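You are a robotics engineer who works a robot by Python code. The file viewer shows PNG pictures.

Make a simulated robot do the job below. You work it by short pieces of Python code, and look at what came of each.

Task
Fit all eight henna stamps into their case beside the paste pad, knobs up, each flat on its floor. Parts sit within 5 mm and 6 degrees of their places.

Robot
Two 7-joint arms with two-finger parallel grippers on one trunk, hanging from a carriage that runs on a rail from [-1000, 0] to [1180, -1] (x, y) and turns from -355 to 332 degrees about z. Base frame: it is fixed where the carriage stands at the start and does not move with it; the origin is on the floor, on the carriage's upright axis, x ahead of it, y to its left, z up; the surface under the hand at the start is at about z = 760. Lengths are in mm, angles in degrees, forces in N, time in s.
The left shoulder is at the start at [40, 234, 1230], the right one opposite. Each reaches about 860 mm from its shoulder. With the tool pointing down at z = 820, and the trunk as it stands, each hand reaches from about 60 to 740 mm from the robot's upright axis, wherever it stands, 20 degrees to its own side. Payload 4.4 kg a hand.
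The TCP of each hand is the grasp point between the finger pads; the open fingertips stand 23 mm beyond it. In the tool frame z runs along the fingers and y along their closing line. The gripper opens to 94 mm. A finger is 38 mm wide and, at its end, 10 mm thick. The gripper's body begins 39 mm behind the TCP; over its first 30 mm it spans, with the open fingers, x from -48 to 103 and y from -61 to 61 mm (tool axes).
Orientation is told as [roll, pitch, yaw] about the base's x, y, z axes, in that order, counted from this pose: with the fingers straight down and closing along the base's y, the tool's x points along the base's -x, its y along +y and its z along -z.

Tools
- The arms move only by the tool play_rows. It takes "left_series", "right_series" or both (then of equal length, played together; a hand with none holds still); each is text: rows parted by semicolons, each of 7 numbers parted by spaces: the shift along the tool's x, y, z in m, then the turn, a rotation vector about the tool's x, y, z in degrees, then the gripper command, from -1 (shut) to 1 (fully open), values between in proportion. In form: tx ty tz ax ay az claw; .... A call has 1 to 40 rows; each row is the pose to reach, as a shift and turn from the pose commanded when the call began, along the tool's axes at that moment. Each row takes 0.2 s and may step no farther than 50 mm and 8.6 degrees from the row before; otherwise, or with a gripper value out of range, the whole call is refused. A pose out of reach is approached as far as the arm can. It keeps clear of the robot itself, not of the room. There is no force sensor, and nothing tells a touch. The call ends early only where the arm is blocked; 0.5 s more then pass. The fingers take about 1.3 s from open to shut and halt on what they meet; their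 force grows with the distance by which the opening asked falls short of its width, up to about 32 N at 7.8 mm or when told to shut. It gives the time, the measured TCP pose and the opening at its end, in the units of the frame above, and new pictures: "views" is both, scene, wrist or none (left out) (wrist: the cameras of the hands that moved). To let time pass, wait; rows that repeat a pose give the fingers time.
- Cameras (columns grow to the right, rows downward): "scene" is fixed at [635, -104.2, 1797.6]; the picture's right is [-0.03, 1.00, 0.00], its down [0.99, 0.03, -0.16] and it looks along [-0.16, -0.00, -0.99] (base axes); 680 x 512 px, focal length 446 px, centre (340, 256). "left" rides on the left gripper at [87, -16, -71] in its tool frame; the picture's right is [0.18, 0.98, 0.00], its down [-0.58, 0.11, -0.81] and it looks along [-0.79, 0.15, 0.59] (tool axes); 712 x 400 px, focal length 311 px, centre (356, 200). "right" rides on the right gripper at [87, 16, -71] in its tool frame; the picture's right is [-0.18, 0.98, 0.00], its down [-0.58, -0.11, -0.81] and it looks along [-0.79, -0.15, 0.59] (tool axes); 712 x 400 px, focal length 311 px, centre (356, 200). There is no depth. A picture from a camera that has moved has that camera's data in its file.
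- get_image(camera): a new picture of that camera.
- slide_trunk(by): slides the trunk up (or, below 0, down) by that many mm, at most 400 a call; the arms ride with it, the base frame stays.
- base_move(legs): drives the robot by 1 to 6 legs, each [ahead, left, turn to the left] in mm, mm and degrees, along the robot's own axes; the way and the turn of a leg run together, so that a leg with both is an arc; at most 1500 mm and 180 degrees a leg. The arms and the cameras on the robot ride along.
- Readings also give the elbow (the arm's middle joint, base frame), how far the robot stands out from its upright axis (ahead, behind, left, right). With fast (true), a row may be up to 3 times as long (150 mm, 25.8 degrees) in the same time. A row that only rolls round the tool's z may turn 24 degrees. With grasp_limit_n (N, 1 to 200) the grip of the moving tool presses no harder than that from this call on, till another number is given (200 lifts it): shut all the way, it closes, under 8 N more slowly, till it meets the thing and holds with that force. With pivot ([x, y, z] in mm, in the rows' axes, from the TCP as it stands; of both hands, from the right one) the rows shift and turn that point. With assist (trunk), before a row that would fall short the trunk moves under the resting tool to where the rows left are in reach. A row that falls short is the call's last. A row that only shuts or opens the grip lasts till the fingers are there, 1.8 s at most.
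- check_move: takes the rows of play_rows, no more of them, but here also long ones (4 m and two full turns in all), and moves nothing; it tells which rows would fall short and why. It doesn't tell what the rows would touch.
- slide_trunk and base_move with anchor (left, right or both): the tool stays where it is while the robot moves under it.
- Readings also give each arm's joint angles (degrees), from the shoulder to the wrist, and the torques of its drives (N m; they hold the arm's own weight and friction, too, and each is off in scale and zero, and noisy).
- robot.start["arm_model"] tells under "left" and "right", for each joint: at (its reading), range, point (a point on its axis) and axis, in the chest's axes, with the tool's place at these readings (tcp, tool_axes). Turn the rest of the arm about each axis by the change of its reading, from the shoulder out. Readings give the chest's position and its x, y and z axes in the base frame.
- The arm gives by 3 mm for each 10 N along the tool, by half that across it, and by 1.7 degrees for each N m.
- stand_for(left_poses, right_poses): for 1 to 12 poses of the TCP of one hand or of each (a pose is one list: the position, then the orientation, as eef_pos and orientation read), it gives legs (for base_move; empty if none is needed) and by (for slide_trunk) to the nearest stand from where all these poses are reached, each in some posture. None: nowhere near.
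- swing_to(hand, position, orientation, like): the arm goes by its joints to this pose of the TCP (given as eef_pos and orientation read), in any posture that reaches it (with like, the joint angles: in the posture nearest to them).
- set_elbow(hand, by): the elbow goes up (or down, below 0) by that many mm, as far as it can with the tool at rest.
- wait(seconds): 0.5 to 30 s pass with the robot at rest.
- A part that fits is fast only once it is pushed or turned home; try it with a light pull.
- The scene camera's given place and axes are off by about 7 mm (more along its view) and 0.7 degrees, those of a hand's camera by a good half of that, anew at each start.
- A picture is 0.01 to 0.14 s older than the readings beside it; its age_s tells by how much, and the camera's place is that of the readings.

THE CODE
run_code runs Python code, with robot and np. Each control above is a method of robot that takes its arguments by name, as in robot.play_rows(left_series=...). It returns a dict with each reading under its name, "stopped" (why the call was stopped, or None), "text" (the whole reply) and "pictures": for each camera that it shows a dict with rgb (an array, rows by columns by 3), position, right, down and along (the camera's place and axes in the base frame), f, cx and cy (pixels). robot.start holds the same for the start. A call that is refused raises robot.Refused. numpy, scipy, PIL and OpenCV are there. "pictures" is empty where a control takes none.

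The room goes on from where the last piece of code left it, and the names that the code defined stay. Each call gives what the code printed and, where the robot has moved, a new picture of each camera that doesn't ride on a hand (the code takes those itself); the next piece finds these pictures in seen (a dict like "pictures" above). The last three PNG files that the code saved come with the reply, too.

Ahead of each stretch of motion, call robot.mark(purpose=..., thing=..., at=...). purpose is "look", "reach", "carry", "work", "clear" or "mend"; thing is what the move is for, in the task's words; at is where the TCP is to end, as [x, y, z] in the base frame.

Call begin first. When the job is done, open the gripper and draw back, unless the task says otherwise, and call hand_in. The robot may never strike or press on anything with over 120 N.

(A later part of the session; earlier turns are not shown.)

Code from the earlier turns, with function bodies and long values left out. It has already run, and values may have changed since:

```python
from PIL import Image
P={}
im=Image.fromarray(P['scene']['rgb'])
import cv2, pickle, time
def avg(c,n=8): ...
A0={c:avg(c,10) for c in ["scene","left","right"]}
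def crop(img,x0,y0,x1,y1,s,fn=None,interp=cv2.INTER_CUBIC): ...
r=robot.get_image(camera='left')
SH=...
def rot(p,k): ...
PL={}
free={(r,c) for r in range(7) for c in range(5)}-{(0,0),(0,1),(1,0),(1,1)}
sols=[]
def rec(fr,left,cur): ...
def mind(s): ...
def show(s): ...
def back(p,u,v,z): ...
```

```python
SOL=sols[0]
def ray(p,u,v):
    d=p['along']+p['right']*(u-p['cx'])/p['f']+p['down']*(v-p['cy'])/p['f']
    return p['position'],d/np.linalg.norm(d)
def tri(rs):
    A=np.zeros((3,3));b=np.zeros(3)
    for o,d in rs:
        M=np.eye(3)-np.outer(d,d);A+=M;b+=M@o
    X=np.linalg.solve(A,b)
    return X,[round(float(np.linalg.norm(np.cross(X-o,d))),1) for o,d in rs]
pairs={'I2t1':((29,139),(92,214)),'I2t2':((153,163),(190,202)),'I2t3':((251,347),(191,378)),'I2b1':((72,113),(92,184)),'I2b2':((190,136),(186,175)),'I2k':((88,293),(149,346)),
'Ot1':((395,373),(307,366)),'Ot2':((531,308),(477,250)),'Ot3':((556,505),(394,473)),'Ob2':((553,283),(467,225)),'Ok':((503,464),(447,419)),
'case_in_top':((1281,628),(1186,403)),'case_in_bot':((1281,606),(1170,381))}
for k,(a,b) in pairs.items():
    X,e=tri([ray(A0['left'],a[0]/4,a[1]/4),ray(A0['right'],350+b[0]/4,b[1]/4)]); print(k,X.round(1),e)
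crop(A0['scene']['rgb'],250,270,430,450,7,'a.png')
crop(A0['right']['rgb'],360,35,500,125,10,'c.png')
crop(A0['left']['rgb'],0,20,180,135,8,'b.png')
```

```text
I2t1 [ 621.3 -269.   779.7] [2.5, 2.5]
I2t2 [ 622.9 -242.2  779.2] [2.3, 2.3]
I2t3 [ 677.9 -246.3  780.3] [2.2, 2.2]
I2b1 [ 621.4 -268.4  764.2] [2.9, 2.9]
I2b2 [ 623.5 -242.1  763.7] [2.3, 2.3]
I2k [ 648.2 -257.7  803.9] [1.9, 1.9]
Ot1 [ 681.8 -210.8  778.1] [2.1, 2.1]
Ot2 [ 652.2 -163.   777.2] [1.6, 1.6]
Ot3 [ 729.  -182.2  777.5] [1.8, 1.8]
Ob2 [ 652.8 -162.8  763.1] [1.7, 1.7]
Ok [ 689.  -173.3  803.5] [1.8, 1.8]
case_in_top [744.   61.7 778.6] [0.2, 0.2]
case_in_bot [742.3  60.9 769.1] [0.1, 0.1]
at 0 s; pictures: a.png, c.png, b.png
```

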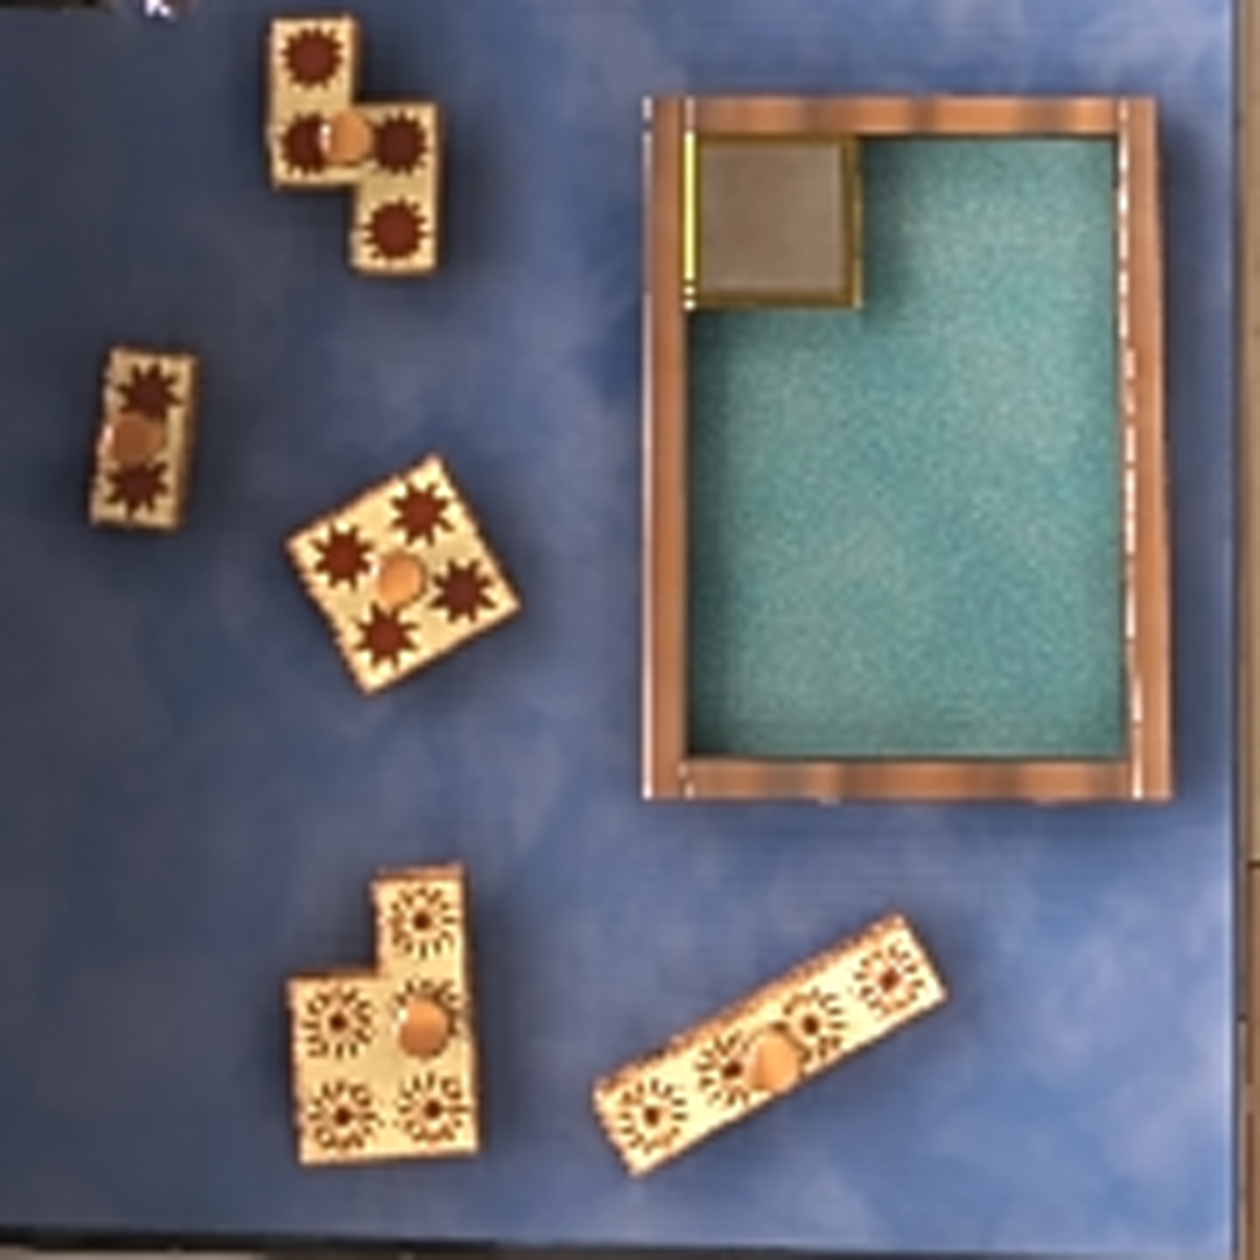

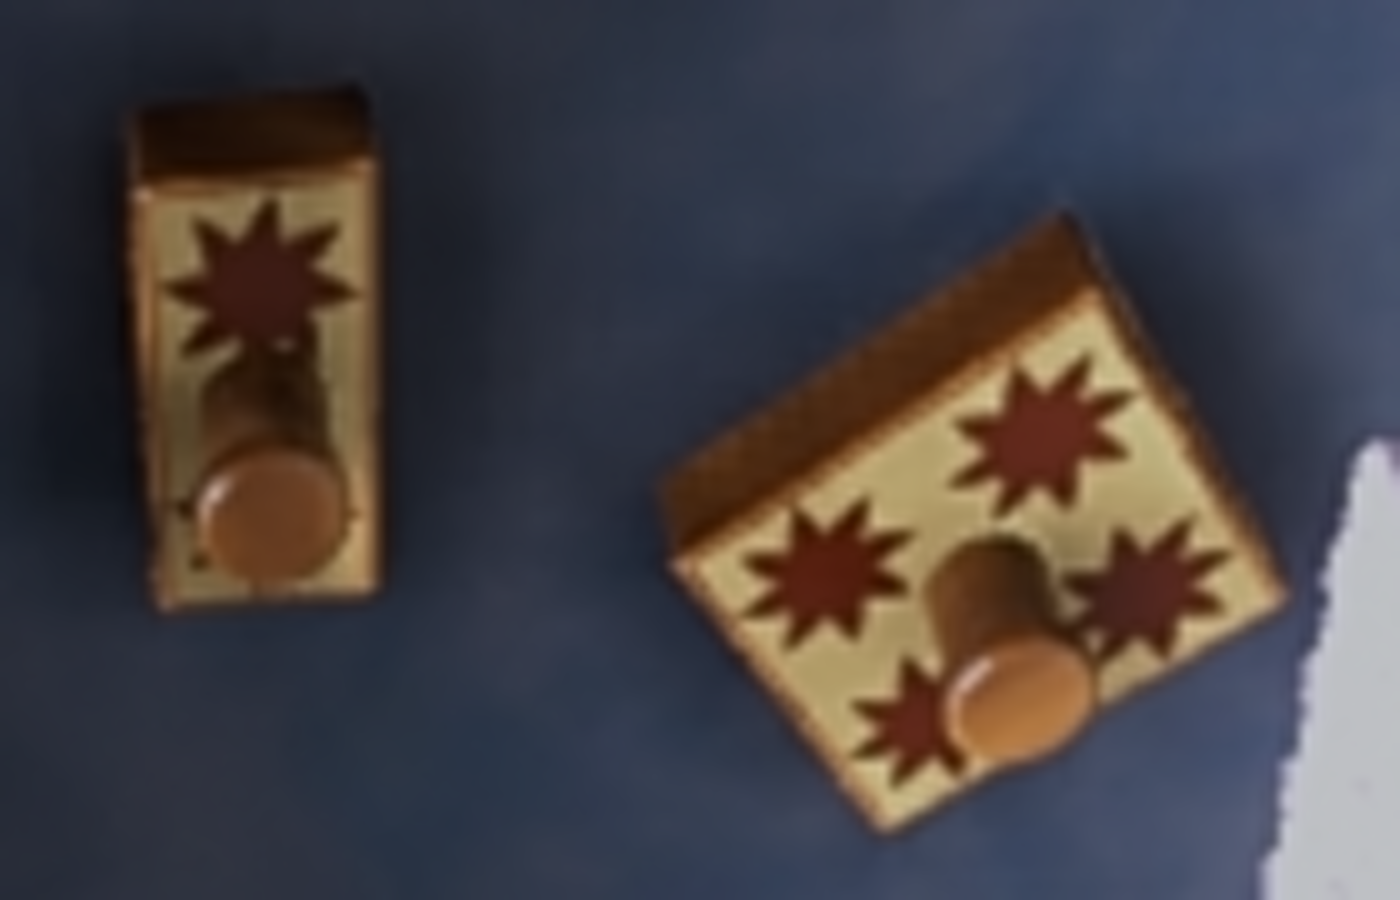

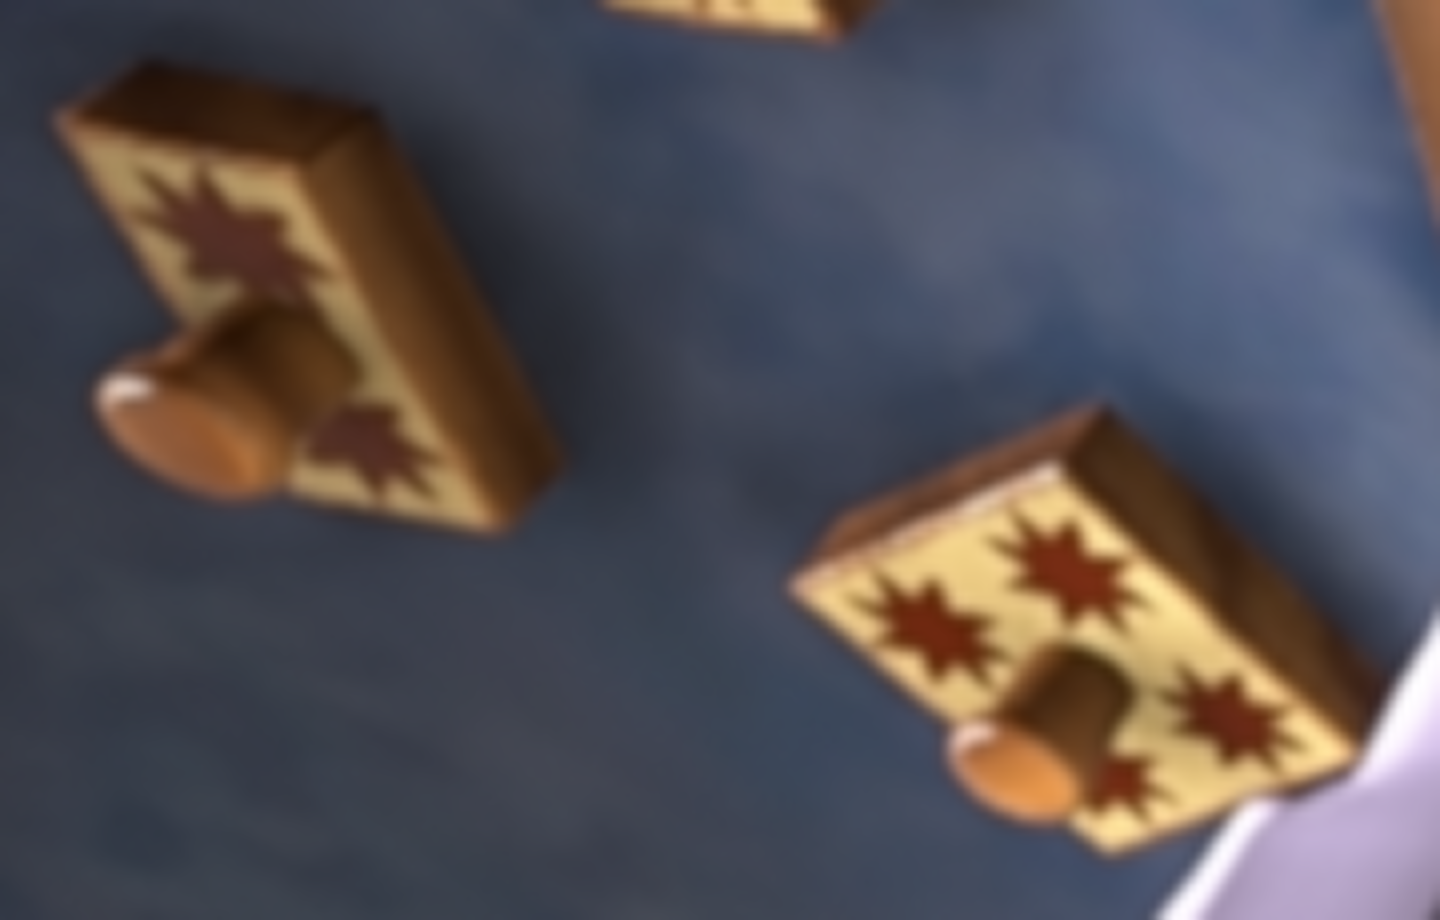

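```python
src=r'''
import numpy as np, cv2
from scipy.spatial.transform import Rotation as Rot
from scipy.ndimage import map_coordinates, gaussian_filter1d
from PIL import Image
R0=np.diag([-1.,1,-1])
def Rori(o): return Rot.from_euler('xyz',o,degrees=True).as_matrix()@R0
def rv(v):
    v=np.radians(np.asarray(v,float)); return cv2.Rodrigues(v.reshape(3,1))[0]
def Rz(a):
    c,s=np.cos(np.radians(a)),np.sin(np.radians(a)); return np.array([[c,-s,0],[s,c,0],[0,0,1.]])
PAR={};PRI={}
def setp(k,v,s,keep=False):
    v=np.array(v,float).reshape(-1)
    if not(keep and k in PAR): PAR[k]=v.copy()
    PRI[k]=(v.copy(),np.ones_like(v)*np.array(s,float))
VIEWS={}
def outline(cells,kn):
    S=set(cells);E=[]
    for (r,c) in cells:
        for d in [(1,0),(-1,0),(0,1),(0,-1)]:
            if (r+d[0],c+d[1]) not in S:
                t=(-d[1],d[0]); e=[]
                for sg in (-1,1):
                    n1=(r+sg*t[0],c+sg*t[1])
                    e.append('convex' if n1 not in S else ('concave' if (n1[0]+d[0],n1[1]+d[1]) in S else 'flat'))
                E.append((np.array([r+d[0]/2-kn[0],c+d[1]/2-kn[1],0]),np.array([*d,0.]),np.array([*t,0.]),e))
    return E
# piece dims: pitch, g (body inset), gl (label inset), h, hk, rk ; origin: centre of knob on TOP face
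def piece_pts(cells,kn,n=7):
    out=[]
    for m,d,t,e in outline(cells,kn):
        lo=-.38 if e[0]!='flat' else -.5+.5/n; hi=.38 if e[1]!='flat' else .5-.5/n
        for s in np.linspace(lo,hi,n):
            B=np.zeros((6,3));B[0]=m+t*s;B[2]=-d; out.append((B,t,d,'label'))
            B=np.zeros((6,3));B[0]=m+t*s;B[1]=-d;B[3]=[0,0,-1]; out.append((B,t,d,'bot'))
    for a in np.arange(0,360,15):
        d=np.array([np.cos(np.radians(a)),np.sin(np.radians(a)),0]);t=np.array([-d[1],d[0],0])
        B=np.zeros((6,3));B[4]=[0,0,1];B[5]=d; out.append((B,t,d,'knob'))
    return out
# case dims: hx,hy (inner half), wall, floor depth, pad size x, pad size y, pad top rel. rim ; origin: centre at rim height
def case_pts():
    out=[]
    for d in [(1,0),(-1,0),(0,1),(0,-1)]:
        d=np.array([*d,0.]);t=np.array([-d[1],d[0],0]);ia,it=(0,1) if d[0] else (1,0)
        for s in np.linspace(-.94,.94,22 if d[0] else 30):
            B=np.zeros((7,3));B[ia]=d;B[it]=t*s
            p=B[0]*100+B[1]*72
            inpad=p[0]<-36 and p[1]<-8
            if not inpad:
                out.append((B.copy(),t,-d,'rimin'))
                C=B.copy();C[3]=[0,0,-1]; out.append((C,t,-d,'floor'))
            C=B.copy();C[2]=d; out.append((C,t,d,'rimout'))
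    for s in np.linspace(.12,.92,10):
        B=np.zeros((7,3));B[0]=[-1,0,0];B[1]=[0,-1,0];B[6]=[0,0,1]
        C=B.copy();C[4]=[1,0,0];C[5]=[0,s,0];out.append((C,np.array([0,1.,0]),np.array([1.,0,0]),'pad'))
        C=B.copy();C[4]=[s,0,0];C[5]=[0,1,0];out.append((C,np.array([1.,0,0]),np.array([0,1.,0]),'pad'))
    return out
PTS={}
def pack(o): return dict(B=np.array([x[0] for x in o]),t=np.array([x[1] for x in o]),d=np.array([x[2] for x in o]),k=np.array([x[3] for x in o]))
def campose(v):
    V=VIEWS[v]; m=PAR['cam_'+V['cam']]
    R=V['R']@rv(m[3:6]); p=V['p']+V['R']@m[:3]
    if 'tcp' in V:
        e=PAR['view_'+v]; E=rv(e[3:]); p=V['tcp']+E@(p-V['tcp'])+e[:3]; R=E@R
        if V.get('stand'):
            e=PAR[V['stand']]; E=rv(e[3:]); c=np.array([650,0,800.]); p=c+E@(p-c)+e[:3]; R=E@R
    return p,R,V['f']*(1+m[6]/100),V['cx'],V['cy']
def toolpose(v):
    V=VIEWS[v]; e=PAR['view_'+v]; p=V['tcp']+e[:3]; R=rv(e[3:])@V['Rt']
    if V.get('stand'):
        e=PAR[V['stand']]; E=rv(e[3:]); c=np.array([650,0,800.]); p=c+E@(p-c)+e[:3]; R=E@R
    return p,R
def proj(C,X):
    q=(np.atleast_2d(X)-C[0])@C[1]; return np.stack([C[3]+C[2]*q[:,0]/q[:,2],C[4]+C[2]*q[:,1]/q[:,2]],1)
def unproj(C,u,v,z):
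    d=C[1]@np.array([(u-C[3])/C[2],(v-C[4])/C[2],1]); return C[0]+d*(z-C[0][2])/d[2]
def objpose(key,v=None):
    a=PAR[key]; kind=key.split(':')[0]
    if kind=='case': return np.array([a[0],a[1],PAR['z'][1]]),Rz(a[2])
    if kind=='tab': return np.array([a[0],a[1],PAR['z'][0]+PAR['pd'][3]]),Rz(a[2])
    if kind=='in': return np.array([a[0],a[1],PAR['z'][1]-PAR['cd'][3]+PAR['pd'][3]]),Rz(a[2])
    R=rv([a[4],a[5],0])@Rz(a[3])
    if kind=='free': return a[:3].copy(),R
    p,Rt=toolpose(v); Rt=Rt@R0     # held: upright tool axes
    return p+Rt@a[:3],Rt@R
def oname(key): return 'case' if key.startswith('case') else key.split(':')[1]
def wpts(key,v,B):
    p,R=objpose(key,v); dm=PAR['cd'] if key.startswith('case') else PAR['pd']
    return p+np.einsum('k,nkj->nj',dm,B)@R.T
def boxes(v,SH):
    V=VIEWS[v];out=[]
    for key in V['objs']:
        p,R=objpose(key,v);n=oname(key)
        if n=='case':
            hx,hy,w,fd,px,py,pz=PAR['cd']
            for lo,hi in [([-hx-w,-hy-w,-18],[-hx,hy+w,0]),([hx,-hy-w,-18],[hx+w,hy+w,0]),([-hx,-hy-w,-18],[hx,-hy,0]),([-hx,hy,-18],[hx,hy+w,0]),([-hx,-hy,-18],[-hx+px,-hy+py,pz])]:
                out.append((key,'body',p,R,np.array(lo),np.array(hi)))
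        else:
            c,g,gl,h,hk,rk=PAR['pd'];cells,kn=SH[n]
            for r,cc in cells:
                m=np.array([(r-kn[0])*c,(cc-kn[1])*c,0]);lo=m+[-c/2+g,-c/2+g,-h];hi=m+[c/2-g,c/2-g,0]
                if (r+1,cc) in cells: hi[0]+=2*g
                if (r,cc+1) in cells: hi[1]+=2*g
                out.append((key,'body',p,R,lo,hi))
            for a in (0,30,60):
                out.append((key,'knob',p,R@Rz(a),np.array([-rk-.3,-rk*.55,0]),np.array([rk+.3,rk*.55,hk+1])))
                out.append((key,'knob',p,R@Rz(a+90),np.array([-rk-.3,-rk*.55,0]),np.array([rk+.3,rk*.55,hk+1])))
    if 'tcp' in V:
        p,R=toolpose(v);w=V['grip']/2
        out.append(('hand','h',p,R,np.array([-21,w-1.5,-45]),np.array([21,w+14,25])))
        out.append(('hand','h',p,R,np.array([-21,-w-14,-45]),np.array([21,-w+1.5,25])))
        out.append(('hand','h',p,R,np.array([-23,w,-45]),np.array([23,w+22,2])))
        out.append(('hand','h',p,R,np.array([-23,-w-22,-45]),np.array([23,-w,2])))
        out.append(('hand','h',p,R,np.array([-48,-70,-100]),np.array([30,70,-36])))
    return out
def hidden(o,X,bx,key,kinds,marg=0.8):
    H=np.zeros(len(X),bool)
    for k,part,p,R,lo,hi in bx:
        own=(k==key and part=='body'); m=-0.6 if own else marg
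        a=(o-p)@R; D=(X-p)@R-a; D[np.abs(D)<1e-9]=1e-9
        t1=(lo-m-a)/D;t2=(hi+m-a)/D
        tn=np.minimum(t1,t2).max(1);tf=np.maximum(t1,t2).min(1)
        L=np.linalg.norm(D,axis=1)
        h=(tn<tf)&(tn<1-(1.0 if own else 2.5)/L)&(tf>0)
        if k==key and part=='knob': h&=kinds!='knob'
        H|=h
    return H
OBS={}
KW=dict(label=1.,bot=.35,knob=.4,rimin=1.,floor=.6,rimout=.6,pad=.8)
def measure(v,SH,rng=3.,keys=None):
    V=VIEWS[v];C=campose(v);bx=boxes(v,SH);img=V['img'];Hh,W=img.shape[:2]
    for key in (keys or V['objs']):
        if key in V.get('skip',()): OBS.pop((v,key),None); continue
        Q=PTS[oname(key)];p,R=objpose(key,v);X=wpts(key,v,Q['B']);t=Q['t']@R.T;d=Q['d']@R.T;k=Q['k']
        e=C[0]-X;dist=np.linalg.norm(e,axis=1);e/=dist[:,None];face=(e*d).sum(1)
        ok=((X-C[0])@C[1])[:,2]>20
        ok&=~((k=='bot')&((face<.2)|(V['cam']=='scene')|(not key.startswith('tab'))))
        ok&=~((k=='floor')&(face<.2))
        ok&=~((k=='rimin')&(face>-.02)&(face<.2))
        ok&=~((k=='rimout')&(face>-.0))
        ok&=~((k=='pad')&(face>0.0))
        ok&=~((k=='knob')&((face>0.1)|(V['cam']=='scene')))
        u=proj(C,X);tt=proj(C,X+t)-u;tt/=np.linalg.norm(tt,axis=1)[:,None]+1e-9
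        n=np.stack([-tt[:,1],tt[:,0]],1);n*=np.sign(((proj(C,X+d)-u)*n).sum(1))[:,None]
        ok&=(u[:,0]>5)&(u[:,0]<W-5)&(u[:,1]>5)&(u[:,1]<Hh-5)
        ok&=~hidden(C[0],X,bx,key,k)
        if 'mask' in V: ok&=~V['mask'][np.clip(u[:,1],0,Hh-1).astype(int),np.clip(u[:,0],0,W-1).astype(int)]
        idx=np.where(ok)[0]
        if len(idx)<4: OBS.pop((v,key),None); continue
        ss=np.arange(-rng-2,rng+2.01,.25); 
        tw=np.clip(1.3*C[2]/dist[idx],.7,3)[:,None,None,None]*np.linspace(-1,1,5)[None,None,:,None]
        S=u[idx,None,None,:]+ss[None,:,None,None]*n[idx,None,None,:]+tw*tt[idx,None,None,:]
        pr=np.stack([map_coordinates(img[...,c],[S[...,1]-.5,S[...,0]-.5],order=1,mode='nearest').mean(2) for c in range(3)],-1)
        G=gaussian_filter1d(pr,2.4,axis=1,order=1)*4
        I=[];M=[];Wt=[]
        for j,i in enumerate(idx):
            g=G[j]
            if k[i]=='label': s=-(g[:,1]*.8+g[:,2]*.2)
            elif k[i] in('bot','rimout'): s=(g[:,2]-g[:,0])*.7
            elif k[i]=='floor': s=(g[:,1]+g[:,2])*.5-g[:,0]*.3
            elif k[i]=='rimin': s=-g[:,0] 
            elif k[i]=='pad': s=np.linalg.norm(g,axis=1)*(g[:,0]<g[:,2])*.6
            else: s=np.linalg.norm(g,axis=1)*.6
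            sw=s*np.exp(-.5*(ss/(rng*1.2))**2); sw[np.abs(ss)>rng]=-1e9
            a=int(np.argmax(sw))
            while 0<a<len(s)-1 and max(s[a-1],s[a+1])>s[a]: a+=1 if s[a+1]>s[a-1] else -1
            if abs(ss[a])>rng or s[a]<4: continue
            den=s[a-1]-2*s[a]+s[a+1]; o=ss[a]+(.25*.5*(s[a-1]-s[a+1])/den if den<0 else 0)
            I.append(i);M.append(u[i]+o*n[i]);Wt.append(KW[k[i]]*min(1,s[a]/12))
        if len(I)<4: OBS.pop((v,key),None); continue
        I=np.array(I); sig=np.hypot(.45,.12*C[2]/dist[I])
        OBS[(v,key)]=dict(B=Q['B'][I],m=np.array(M),n=n[I],w=np.array(Wt)/sig,k=k[I],face=face[I])
def resid(v,key):
    o=OBS[(v,key)]; r=((proj(campose(v),wpts(key,v,o['B']))-o['m'])*o['n']).sum(1)
    b=PAR['bias_'+VIEWS[v]['cam']]; r=r+(o['k']=='label')*np.where(o['face']>0,b[0],b[1])
    return r*o['w']
def deps(v,key):
    V=VIEWS[v];d=['cam_'+V['cam'],'bias_'+V['cam'],key,'z','pd','cd']
    if 'tcp' in V: d.append('view_'+v)
    if V.get('stand'): d.append(V['stand'])
    return d
def solve(free=None,views=None,it=3):
    gs=[g for g in OBS if views is None or g[0] in views]
    names=[]
    for g in gs:
        for d in deps(*g):
            if d not in names and (free is None or d in free): names.append(d)
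    off={};N=0
    for n in names: off[n]=N;N+=len(PAR[n])
    for _ in range(it):
        H=np.zeros((N,N));b=np.zeros(N)
        for n in names:
            m,s=PRI[n];i=np.arange(off[n],off[n]+len(m));H[i,i]+=1/s**2;b[i]+=(PAR[n]-m)/s**2
        for g in gs:
            r=resid(*g);J=[];ix=[]
            for d in deps(*g):
                if d not in off: continue
                for j in range(len(PAR[d])):
                    PAR[d][j]+=1e-3;J.append((resid(*g)-r)/1e-3);PAR[d][j]-=1e-3;ix.append(off[d]+j)
            if not ix: continue
            J=np.array(J).T;w=.35/(1+(r/1.3)**2)
            H[np.ix_(ix,ix)]+=J.T@(J*w[:,None]);b[ix]+=J.T@(w*r)
        dx=-np.linalg.solve(H,b)
        for n in names: PAR[n]+=dx[off[n]:off[n]+len(PAR[n])]
    sd=np.sqrt(np.diag(np.linalg.inv(H)))
    return {n:sd[off[n]:off[n]+len(PAR[n])] for n in names}
def overlay(v,box,s,fn,SH,gain=1.,pts=True):
    V=VIEWS[v];x0,y0,x1,y1=box;C=campose(v)
    im=np.clip(cv2.resize(V['img'][y0:y1,x0:x1]*gain,None,fx=s,fy=s,interpolation=cv2.INTER_CUBIC),0,255).astype(np.uint8).copy()
    bx=boxes(v,SH)
    for key in V['objs']:
        Q=PTS[oname(key)];X=wpts(key,v,Q['B']);t=Q['t']@objpose(key,v)[1].T
        ok=~hidden(C[0],X,bx,key,Q['k'])&(((X-C[0])@C[1])[:,2]>20)
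        a=(proj(C,X-t*.9)-[x0,y0])*s-.5;b=(proj(C,X+t*.9)-[x0,y0])*s-.5
        for i in np.where(ok)[0]:
            if np.abs(a[i]).max()<5000: cv2.line(im,tuple((a[i]*16).astype(int).tolist()),tuple((b[i]*16).astype(int).tolist()),(0,255,0) if Q['k'][i]!='label' else (0,90,255),1,cv2.LINE_AA,4)
        if pts and (v,key) in OBS:
            for m in OBS[(v,key)]['m']: cv2.circle(im,tuple((((m-[x0,y0])*s-.5)*16).astype(int).tolist()),24,(255,0,0),-1,cv2.LINE_AA,4)
    Image.fromarray(im).save(fn)
'''
open('fit.py','w').write(src); exec(src)
np.set_printoptions(precision=2,suppress=True,linewidth=150)
for n in SH: PTS[n]=pack(piece_pts(*SH[n]))
PTS['case']=pack(case_pts())
setp('pd',[28.5,.6,1.8,15.5,25,8],[1,.5,1,2,3,1])
setp('cd',[100.5,71.5,12,11,57,57,1],[3,3,3,3,3,3,3])
setp('z',[762,779],[4,5])
setp('cam_scene',[0]*7,[7,7,12,.7,.7,.7,.01])
for c in ('left','right'): setp('cam_'+c,[0]*7,[3,3,4,.45,.45,.45,.01])
for c in ('left','right','scene'): setp('bias_'+c,[0,0],[.3,.3])
def addview(name,cam,pic,rd,objs,stand=None):
    R=np.stack([pic['right'],pic['down'],pic['along']],1); U,_,Vt=np.linalg.svd(R); R=U@Vt
    V=dict(cam=cam,img=pic['rgb'].astype(np.float32),p=np.array(pic['position'],float),R=R,f=pic['f'],cx=pic['cx'],cy=pic['cy'],objs=list(objs))
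    if cam!='scene':
        V.update(tcp=np.array(rd[cam+'_eef_pos'],float),Rt=Rori(rd[cam+'_orientation']),grip=rd[cam+'_grip_width'],stand=stand)
        setp('view_'+name,[0]*6,[.5,.5,.5,.1,.1,.1])
    VIEWS[name]=V
init=dict(I3=((182,203),-27.4),L=((447,443),-28.5),X=((757,397),-11.2),S=((293,648),2),I2=((145,863),-5),O=((335,963),30),P=((352,1283),4.7),I4=((600,1307),-58.7))
CUR={'case':'case:0'}
for n,((u,v),a) in init.items():
    X=back(P['scene'],240+u/5,160+v/5,803); setp('tab:'+n+':0',[X[0],X[1],a],[30,30,20]); CUR[n]='tab:'+n+':0'
setp('case:0',[644,-15,1],[30,30,10])
for c in ('scene','left','right'): addview(c+'0',c,A0[c],robot.start,CUR.values())
m=np.zeros((512,680),bool); m[225:265,404:]=True; VIEWS['scene0']['mask']=m
for rng in (3,2,1.5):
    measure('scene0',SH,rng); solve(free=list(CUR.values())+['cd'],views=['scene0'])
for k in PAR: print(k,PAR[k])
overlay('scene0',(250,170,430,450),5,'a.png',SH)
overlay('left0',(0,0,360,220),4,'b.png',SH,pts=False)
overlay('right0',(350,0,712,220),4,'c.png',SH,pts=False)
```

```text
pd [28.5  0.6  1.8 15.5 25.   8. ]
cd [99.94 71.46 11.42 11.   57.   57.02  1.  ]
z [762. 779.]
cam_scene [0. 0. 0. 0. 0. 0. 0.]
cam_left [0. 0. 0. 0. 0. 0. 0.]
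cam_right [0. 0. 0. 0. 0. 0. 0.]
bias_left [0. 0.]
bias_right [0. 0.]
bias_scene [0. 0.]
tab:I3:0 [ 347.94 -259.49  -25.59]
tab:L:0 [ 458.34 -132.91  -27.55]
tab:X:0 [431.48   7.8  -10.84]
tab:S:0 [ 553.11 -197.07    1.62]
tab:I2:0 [ 649.98 -260.85   -4.09]
tab:O:0 [ 690.44 -175.28   30.86]
tab:P:0 [ 825.11 -162.35    5.88]
tab:I4:0 [831.69 -54.49 -59.7 ]
case:0 [643.89 -14.58   1.42]
view_left0 [0. 0. 0. 0. 0. 0.]
view_right0 [0. 0. 0. 0. 0. 0.]
at 0 s; pictures: a.png, b.png, c.png
```

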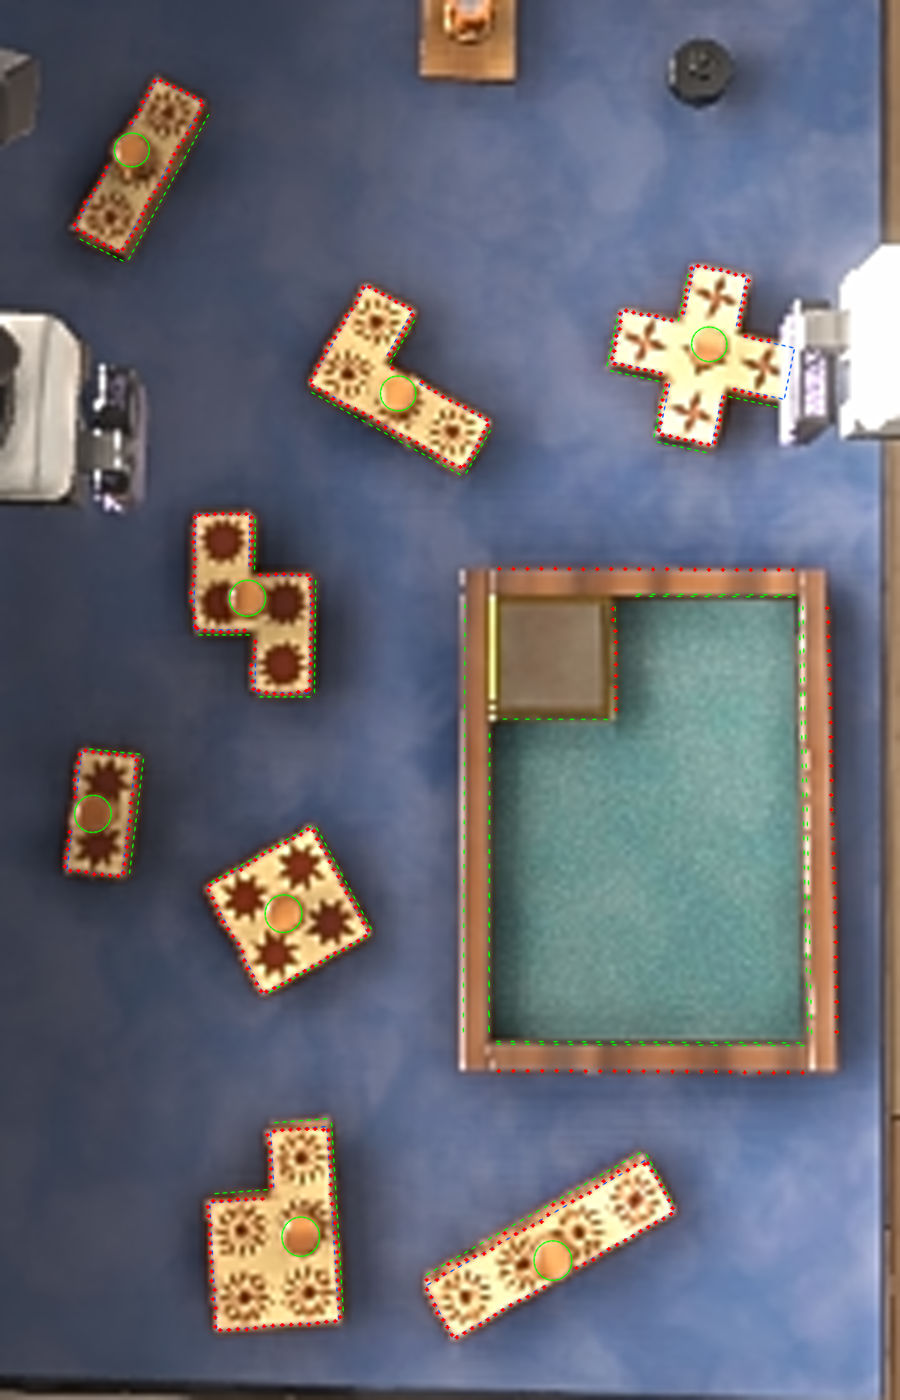

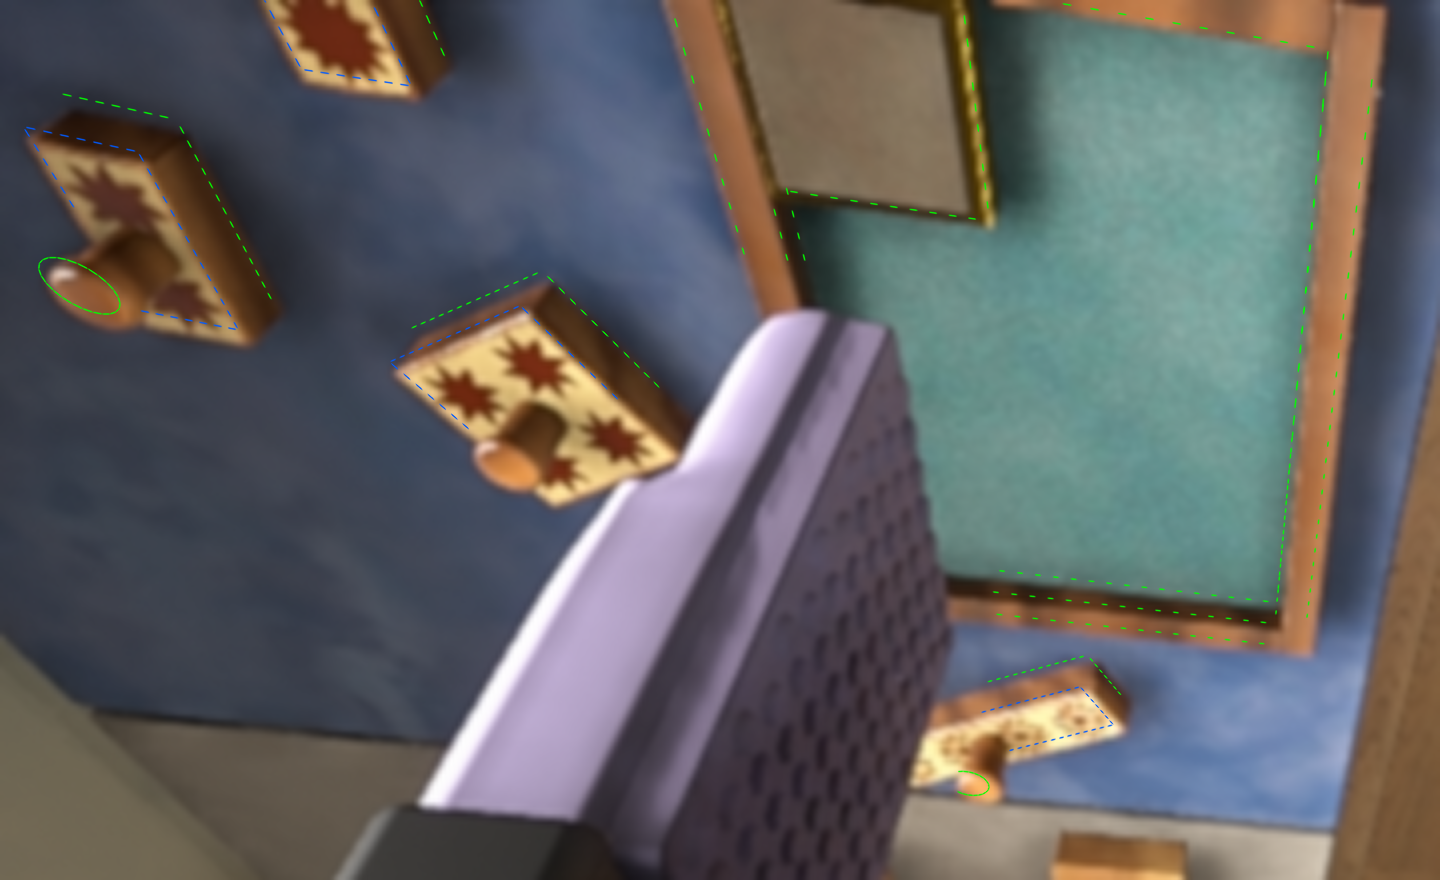

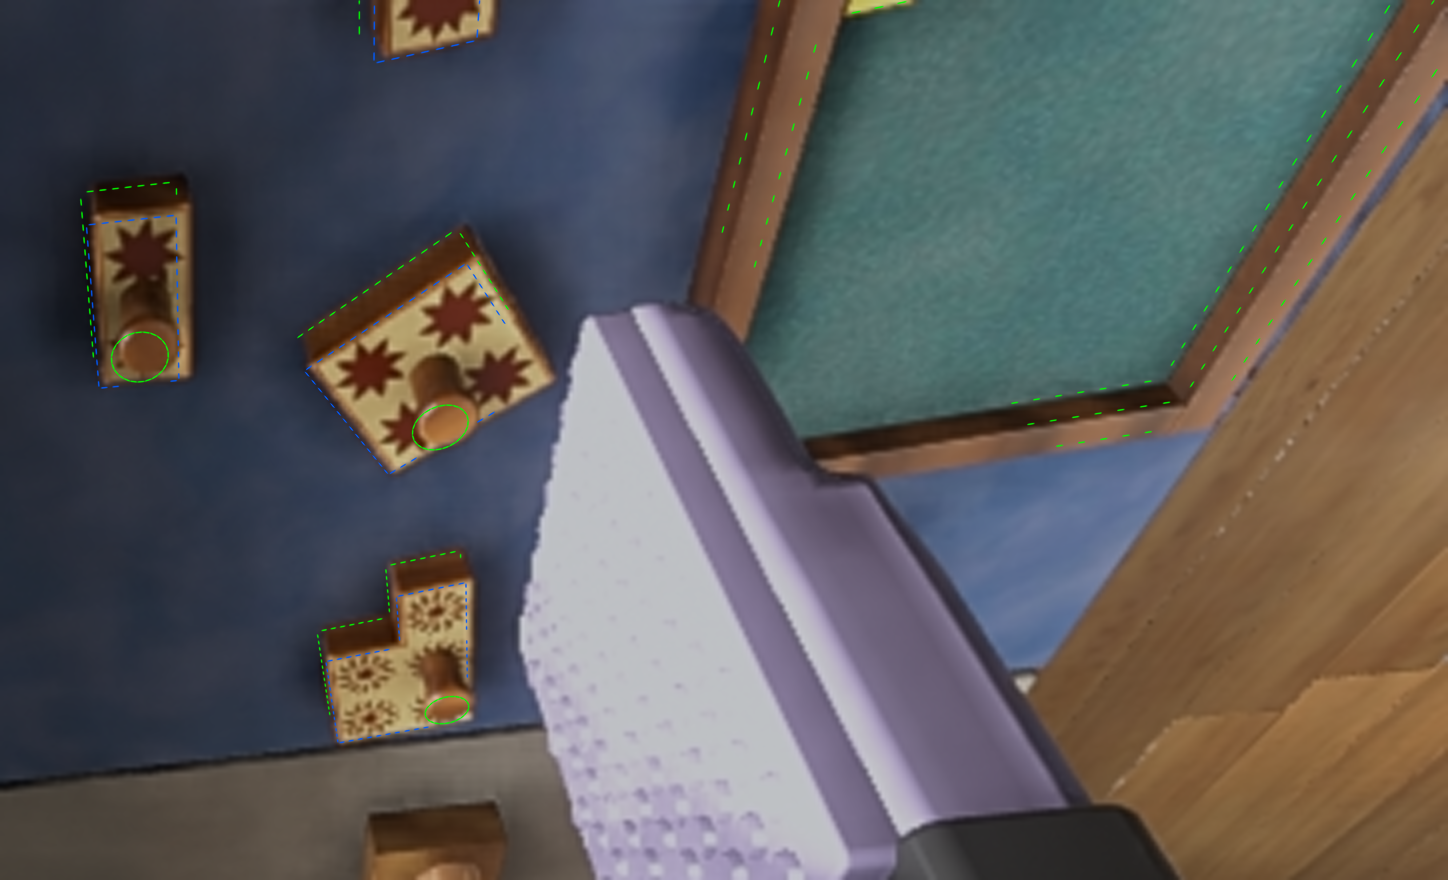

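```python
for rng in (6,5):
    for v in ('left0','right0'): measure(v,SH,rng)
    solve(free=['cam_left','cam_right'],views=['left0','right0'])
for rng in (3,2,2,1.5):
    for v in VIEWS: measure(v,SH,rng)
    sd=solve()
for k in sd: print(k,PAR[k],sd[k])
def rms(views=None):
    for v in (views or VIEWS):
        s=''
        for g in OBS:
            if g[0]==v:
                r=resid(*g)/OBS[g]['w']; s+=' %s:%d/%.2f'%(oname(g[1]),len(r),np.median(np.abs(r))*1.48)
        print(v,s)
rms()
overlay('left0',(0,0,360,220),4,'b.png',SH)
overlay('right0',(350,0,712,220),4,'c.png',SH)
crop(A0['scene']['rgb'],0,0,340,512,3,'a.png')
print(robot.check_move(right_series='0.06 0.13 0.2 0 0 -120 0')['text'])
```

```text
cam_scene [ 0.45 -0.4   0.36  0.08  0.18  0.02  0.  ] [5.73 5.26 6.17 0.31 0.33 0.3  0.01]
bias_scene [0.09 0.02] [0.12 0.13]
case:0 [642.03 -11.76   1.39] [2.98 2.52 0.32]
z [762.37 782.7 ] [2.64 2.5 ]
pd [28.02  0.57  1.14 16.97 23.67  8.52] [0.24 0.44 0.21 0.78 0.83 0.47]
cd [99.27 71.14 11.86 11.68 56.13 57.15  0.49] [0.76 0.52 0.29 0.42 1.62 0.89 2.58]
tab:I3:0 [ 346.24 -255.48  -25.57] [2.96 2.67 0.77]
tab:L:0 [ 456.32 -129.33  -27.68] [2.66 2.33 0.67]
tab:X:0 [429.76  11.46 -10.89] [2.75 2.51 0.61]
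tab:S:0 [ 551.08 -193.39    1.61] [2.7  2.41 0.59]
tab:I2:0 [ 648.1  -257.15   -4.05] [3.04 2.7  0.57]
tab:O:0 [ 688.21 -171.88   31.01] [3.11 2.58 0.52]
tab:P:0 [ 822.69 -159.1     5.76] [3.8  2.93 0.49]
tab:I4:0 [829.09 -51.18 -59.81] [3.83 2.96 0.48]
cam_left [ 2.3  -1.42  2.26  0.   -0.44  0.37  0.  ] [2.44 2.25 2.63 0.2  0.28 0.23 0.01]
bias_left [0.39 0.17] [0.22 0.22]
view_left0 [-0.01  0.06 -0.05 -0.   -0.   -0.03] [0.5 0.5 0.5 0.1 0.1 0.1]
cam_right [-2.58  0.88  1.04  0.09  0.61 -0.1  -0.  ] [2.42 2.24 2.61 0.19 0.27 0.22 0.01]
bias_right [0.13 0.08] [0.2  0.19]
view_right0 [ 0.01 -0.08  0.01  0.02  0.    0.03] [0.5 0.5 0.5 0.1 0.1 0.1]
scene0  case:105/0.09 I3:51/0.15 L:67/0.17 X:72/0.15 S:70/0.17 I2:39/0.15 O:56/0.15 P:70/0.19 I4:67/0.25
left0  case:113/0.20 S:18/0.66 I2:68/0.59 O:41/0.28 I4:73/0.38
right0  case:71/0.17 S:10/0.53 I2:57/0.50 O:68/0.22 P:85/0.26
every row is in reach
at 0 s; pictures: scene, b.png, c.png, a.png
```

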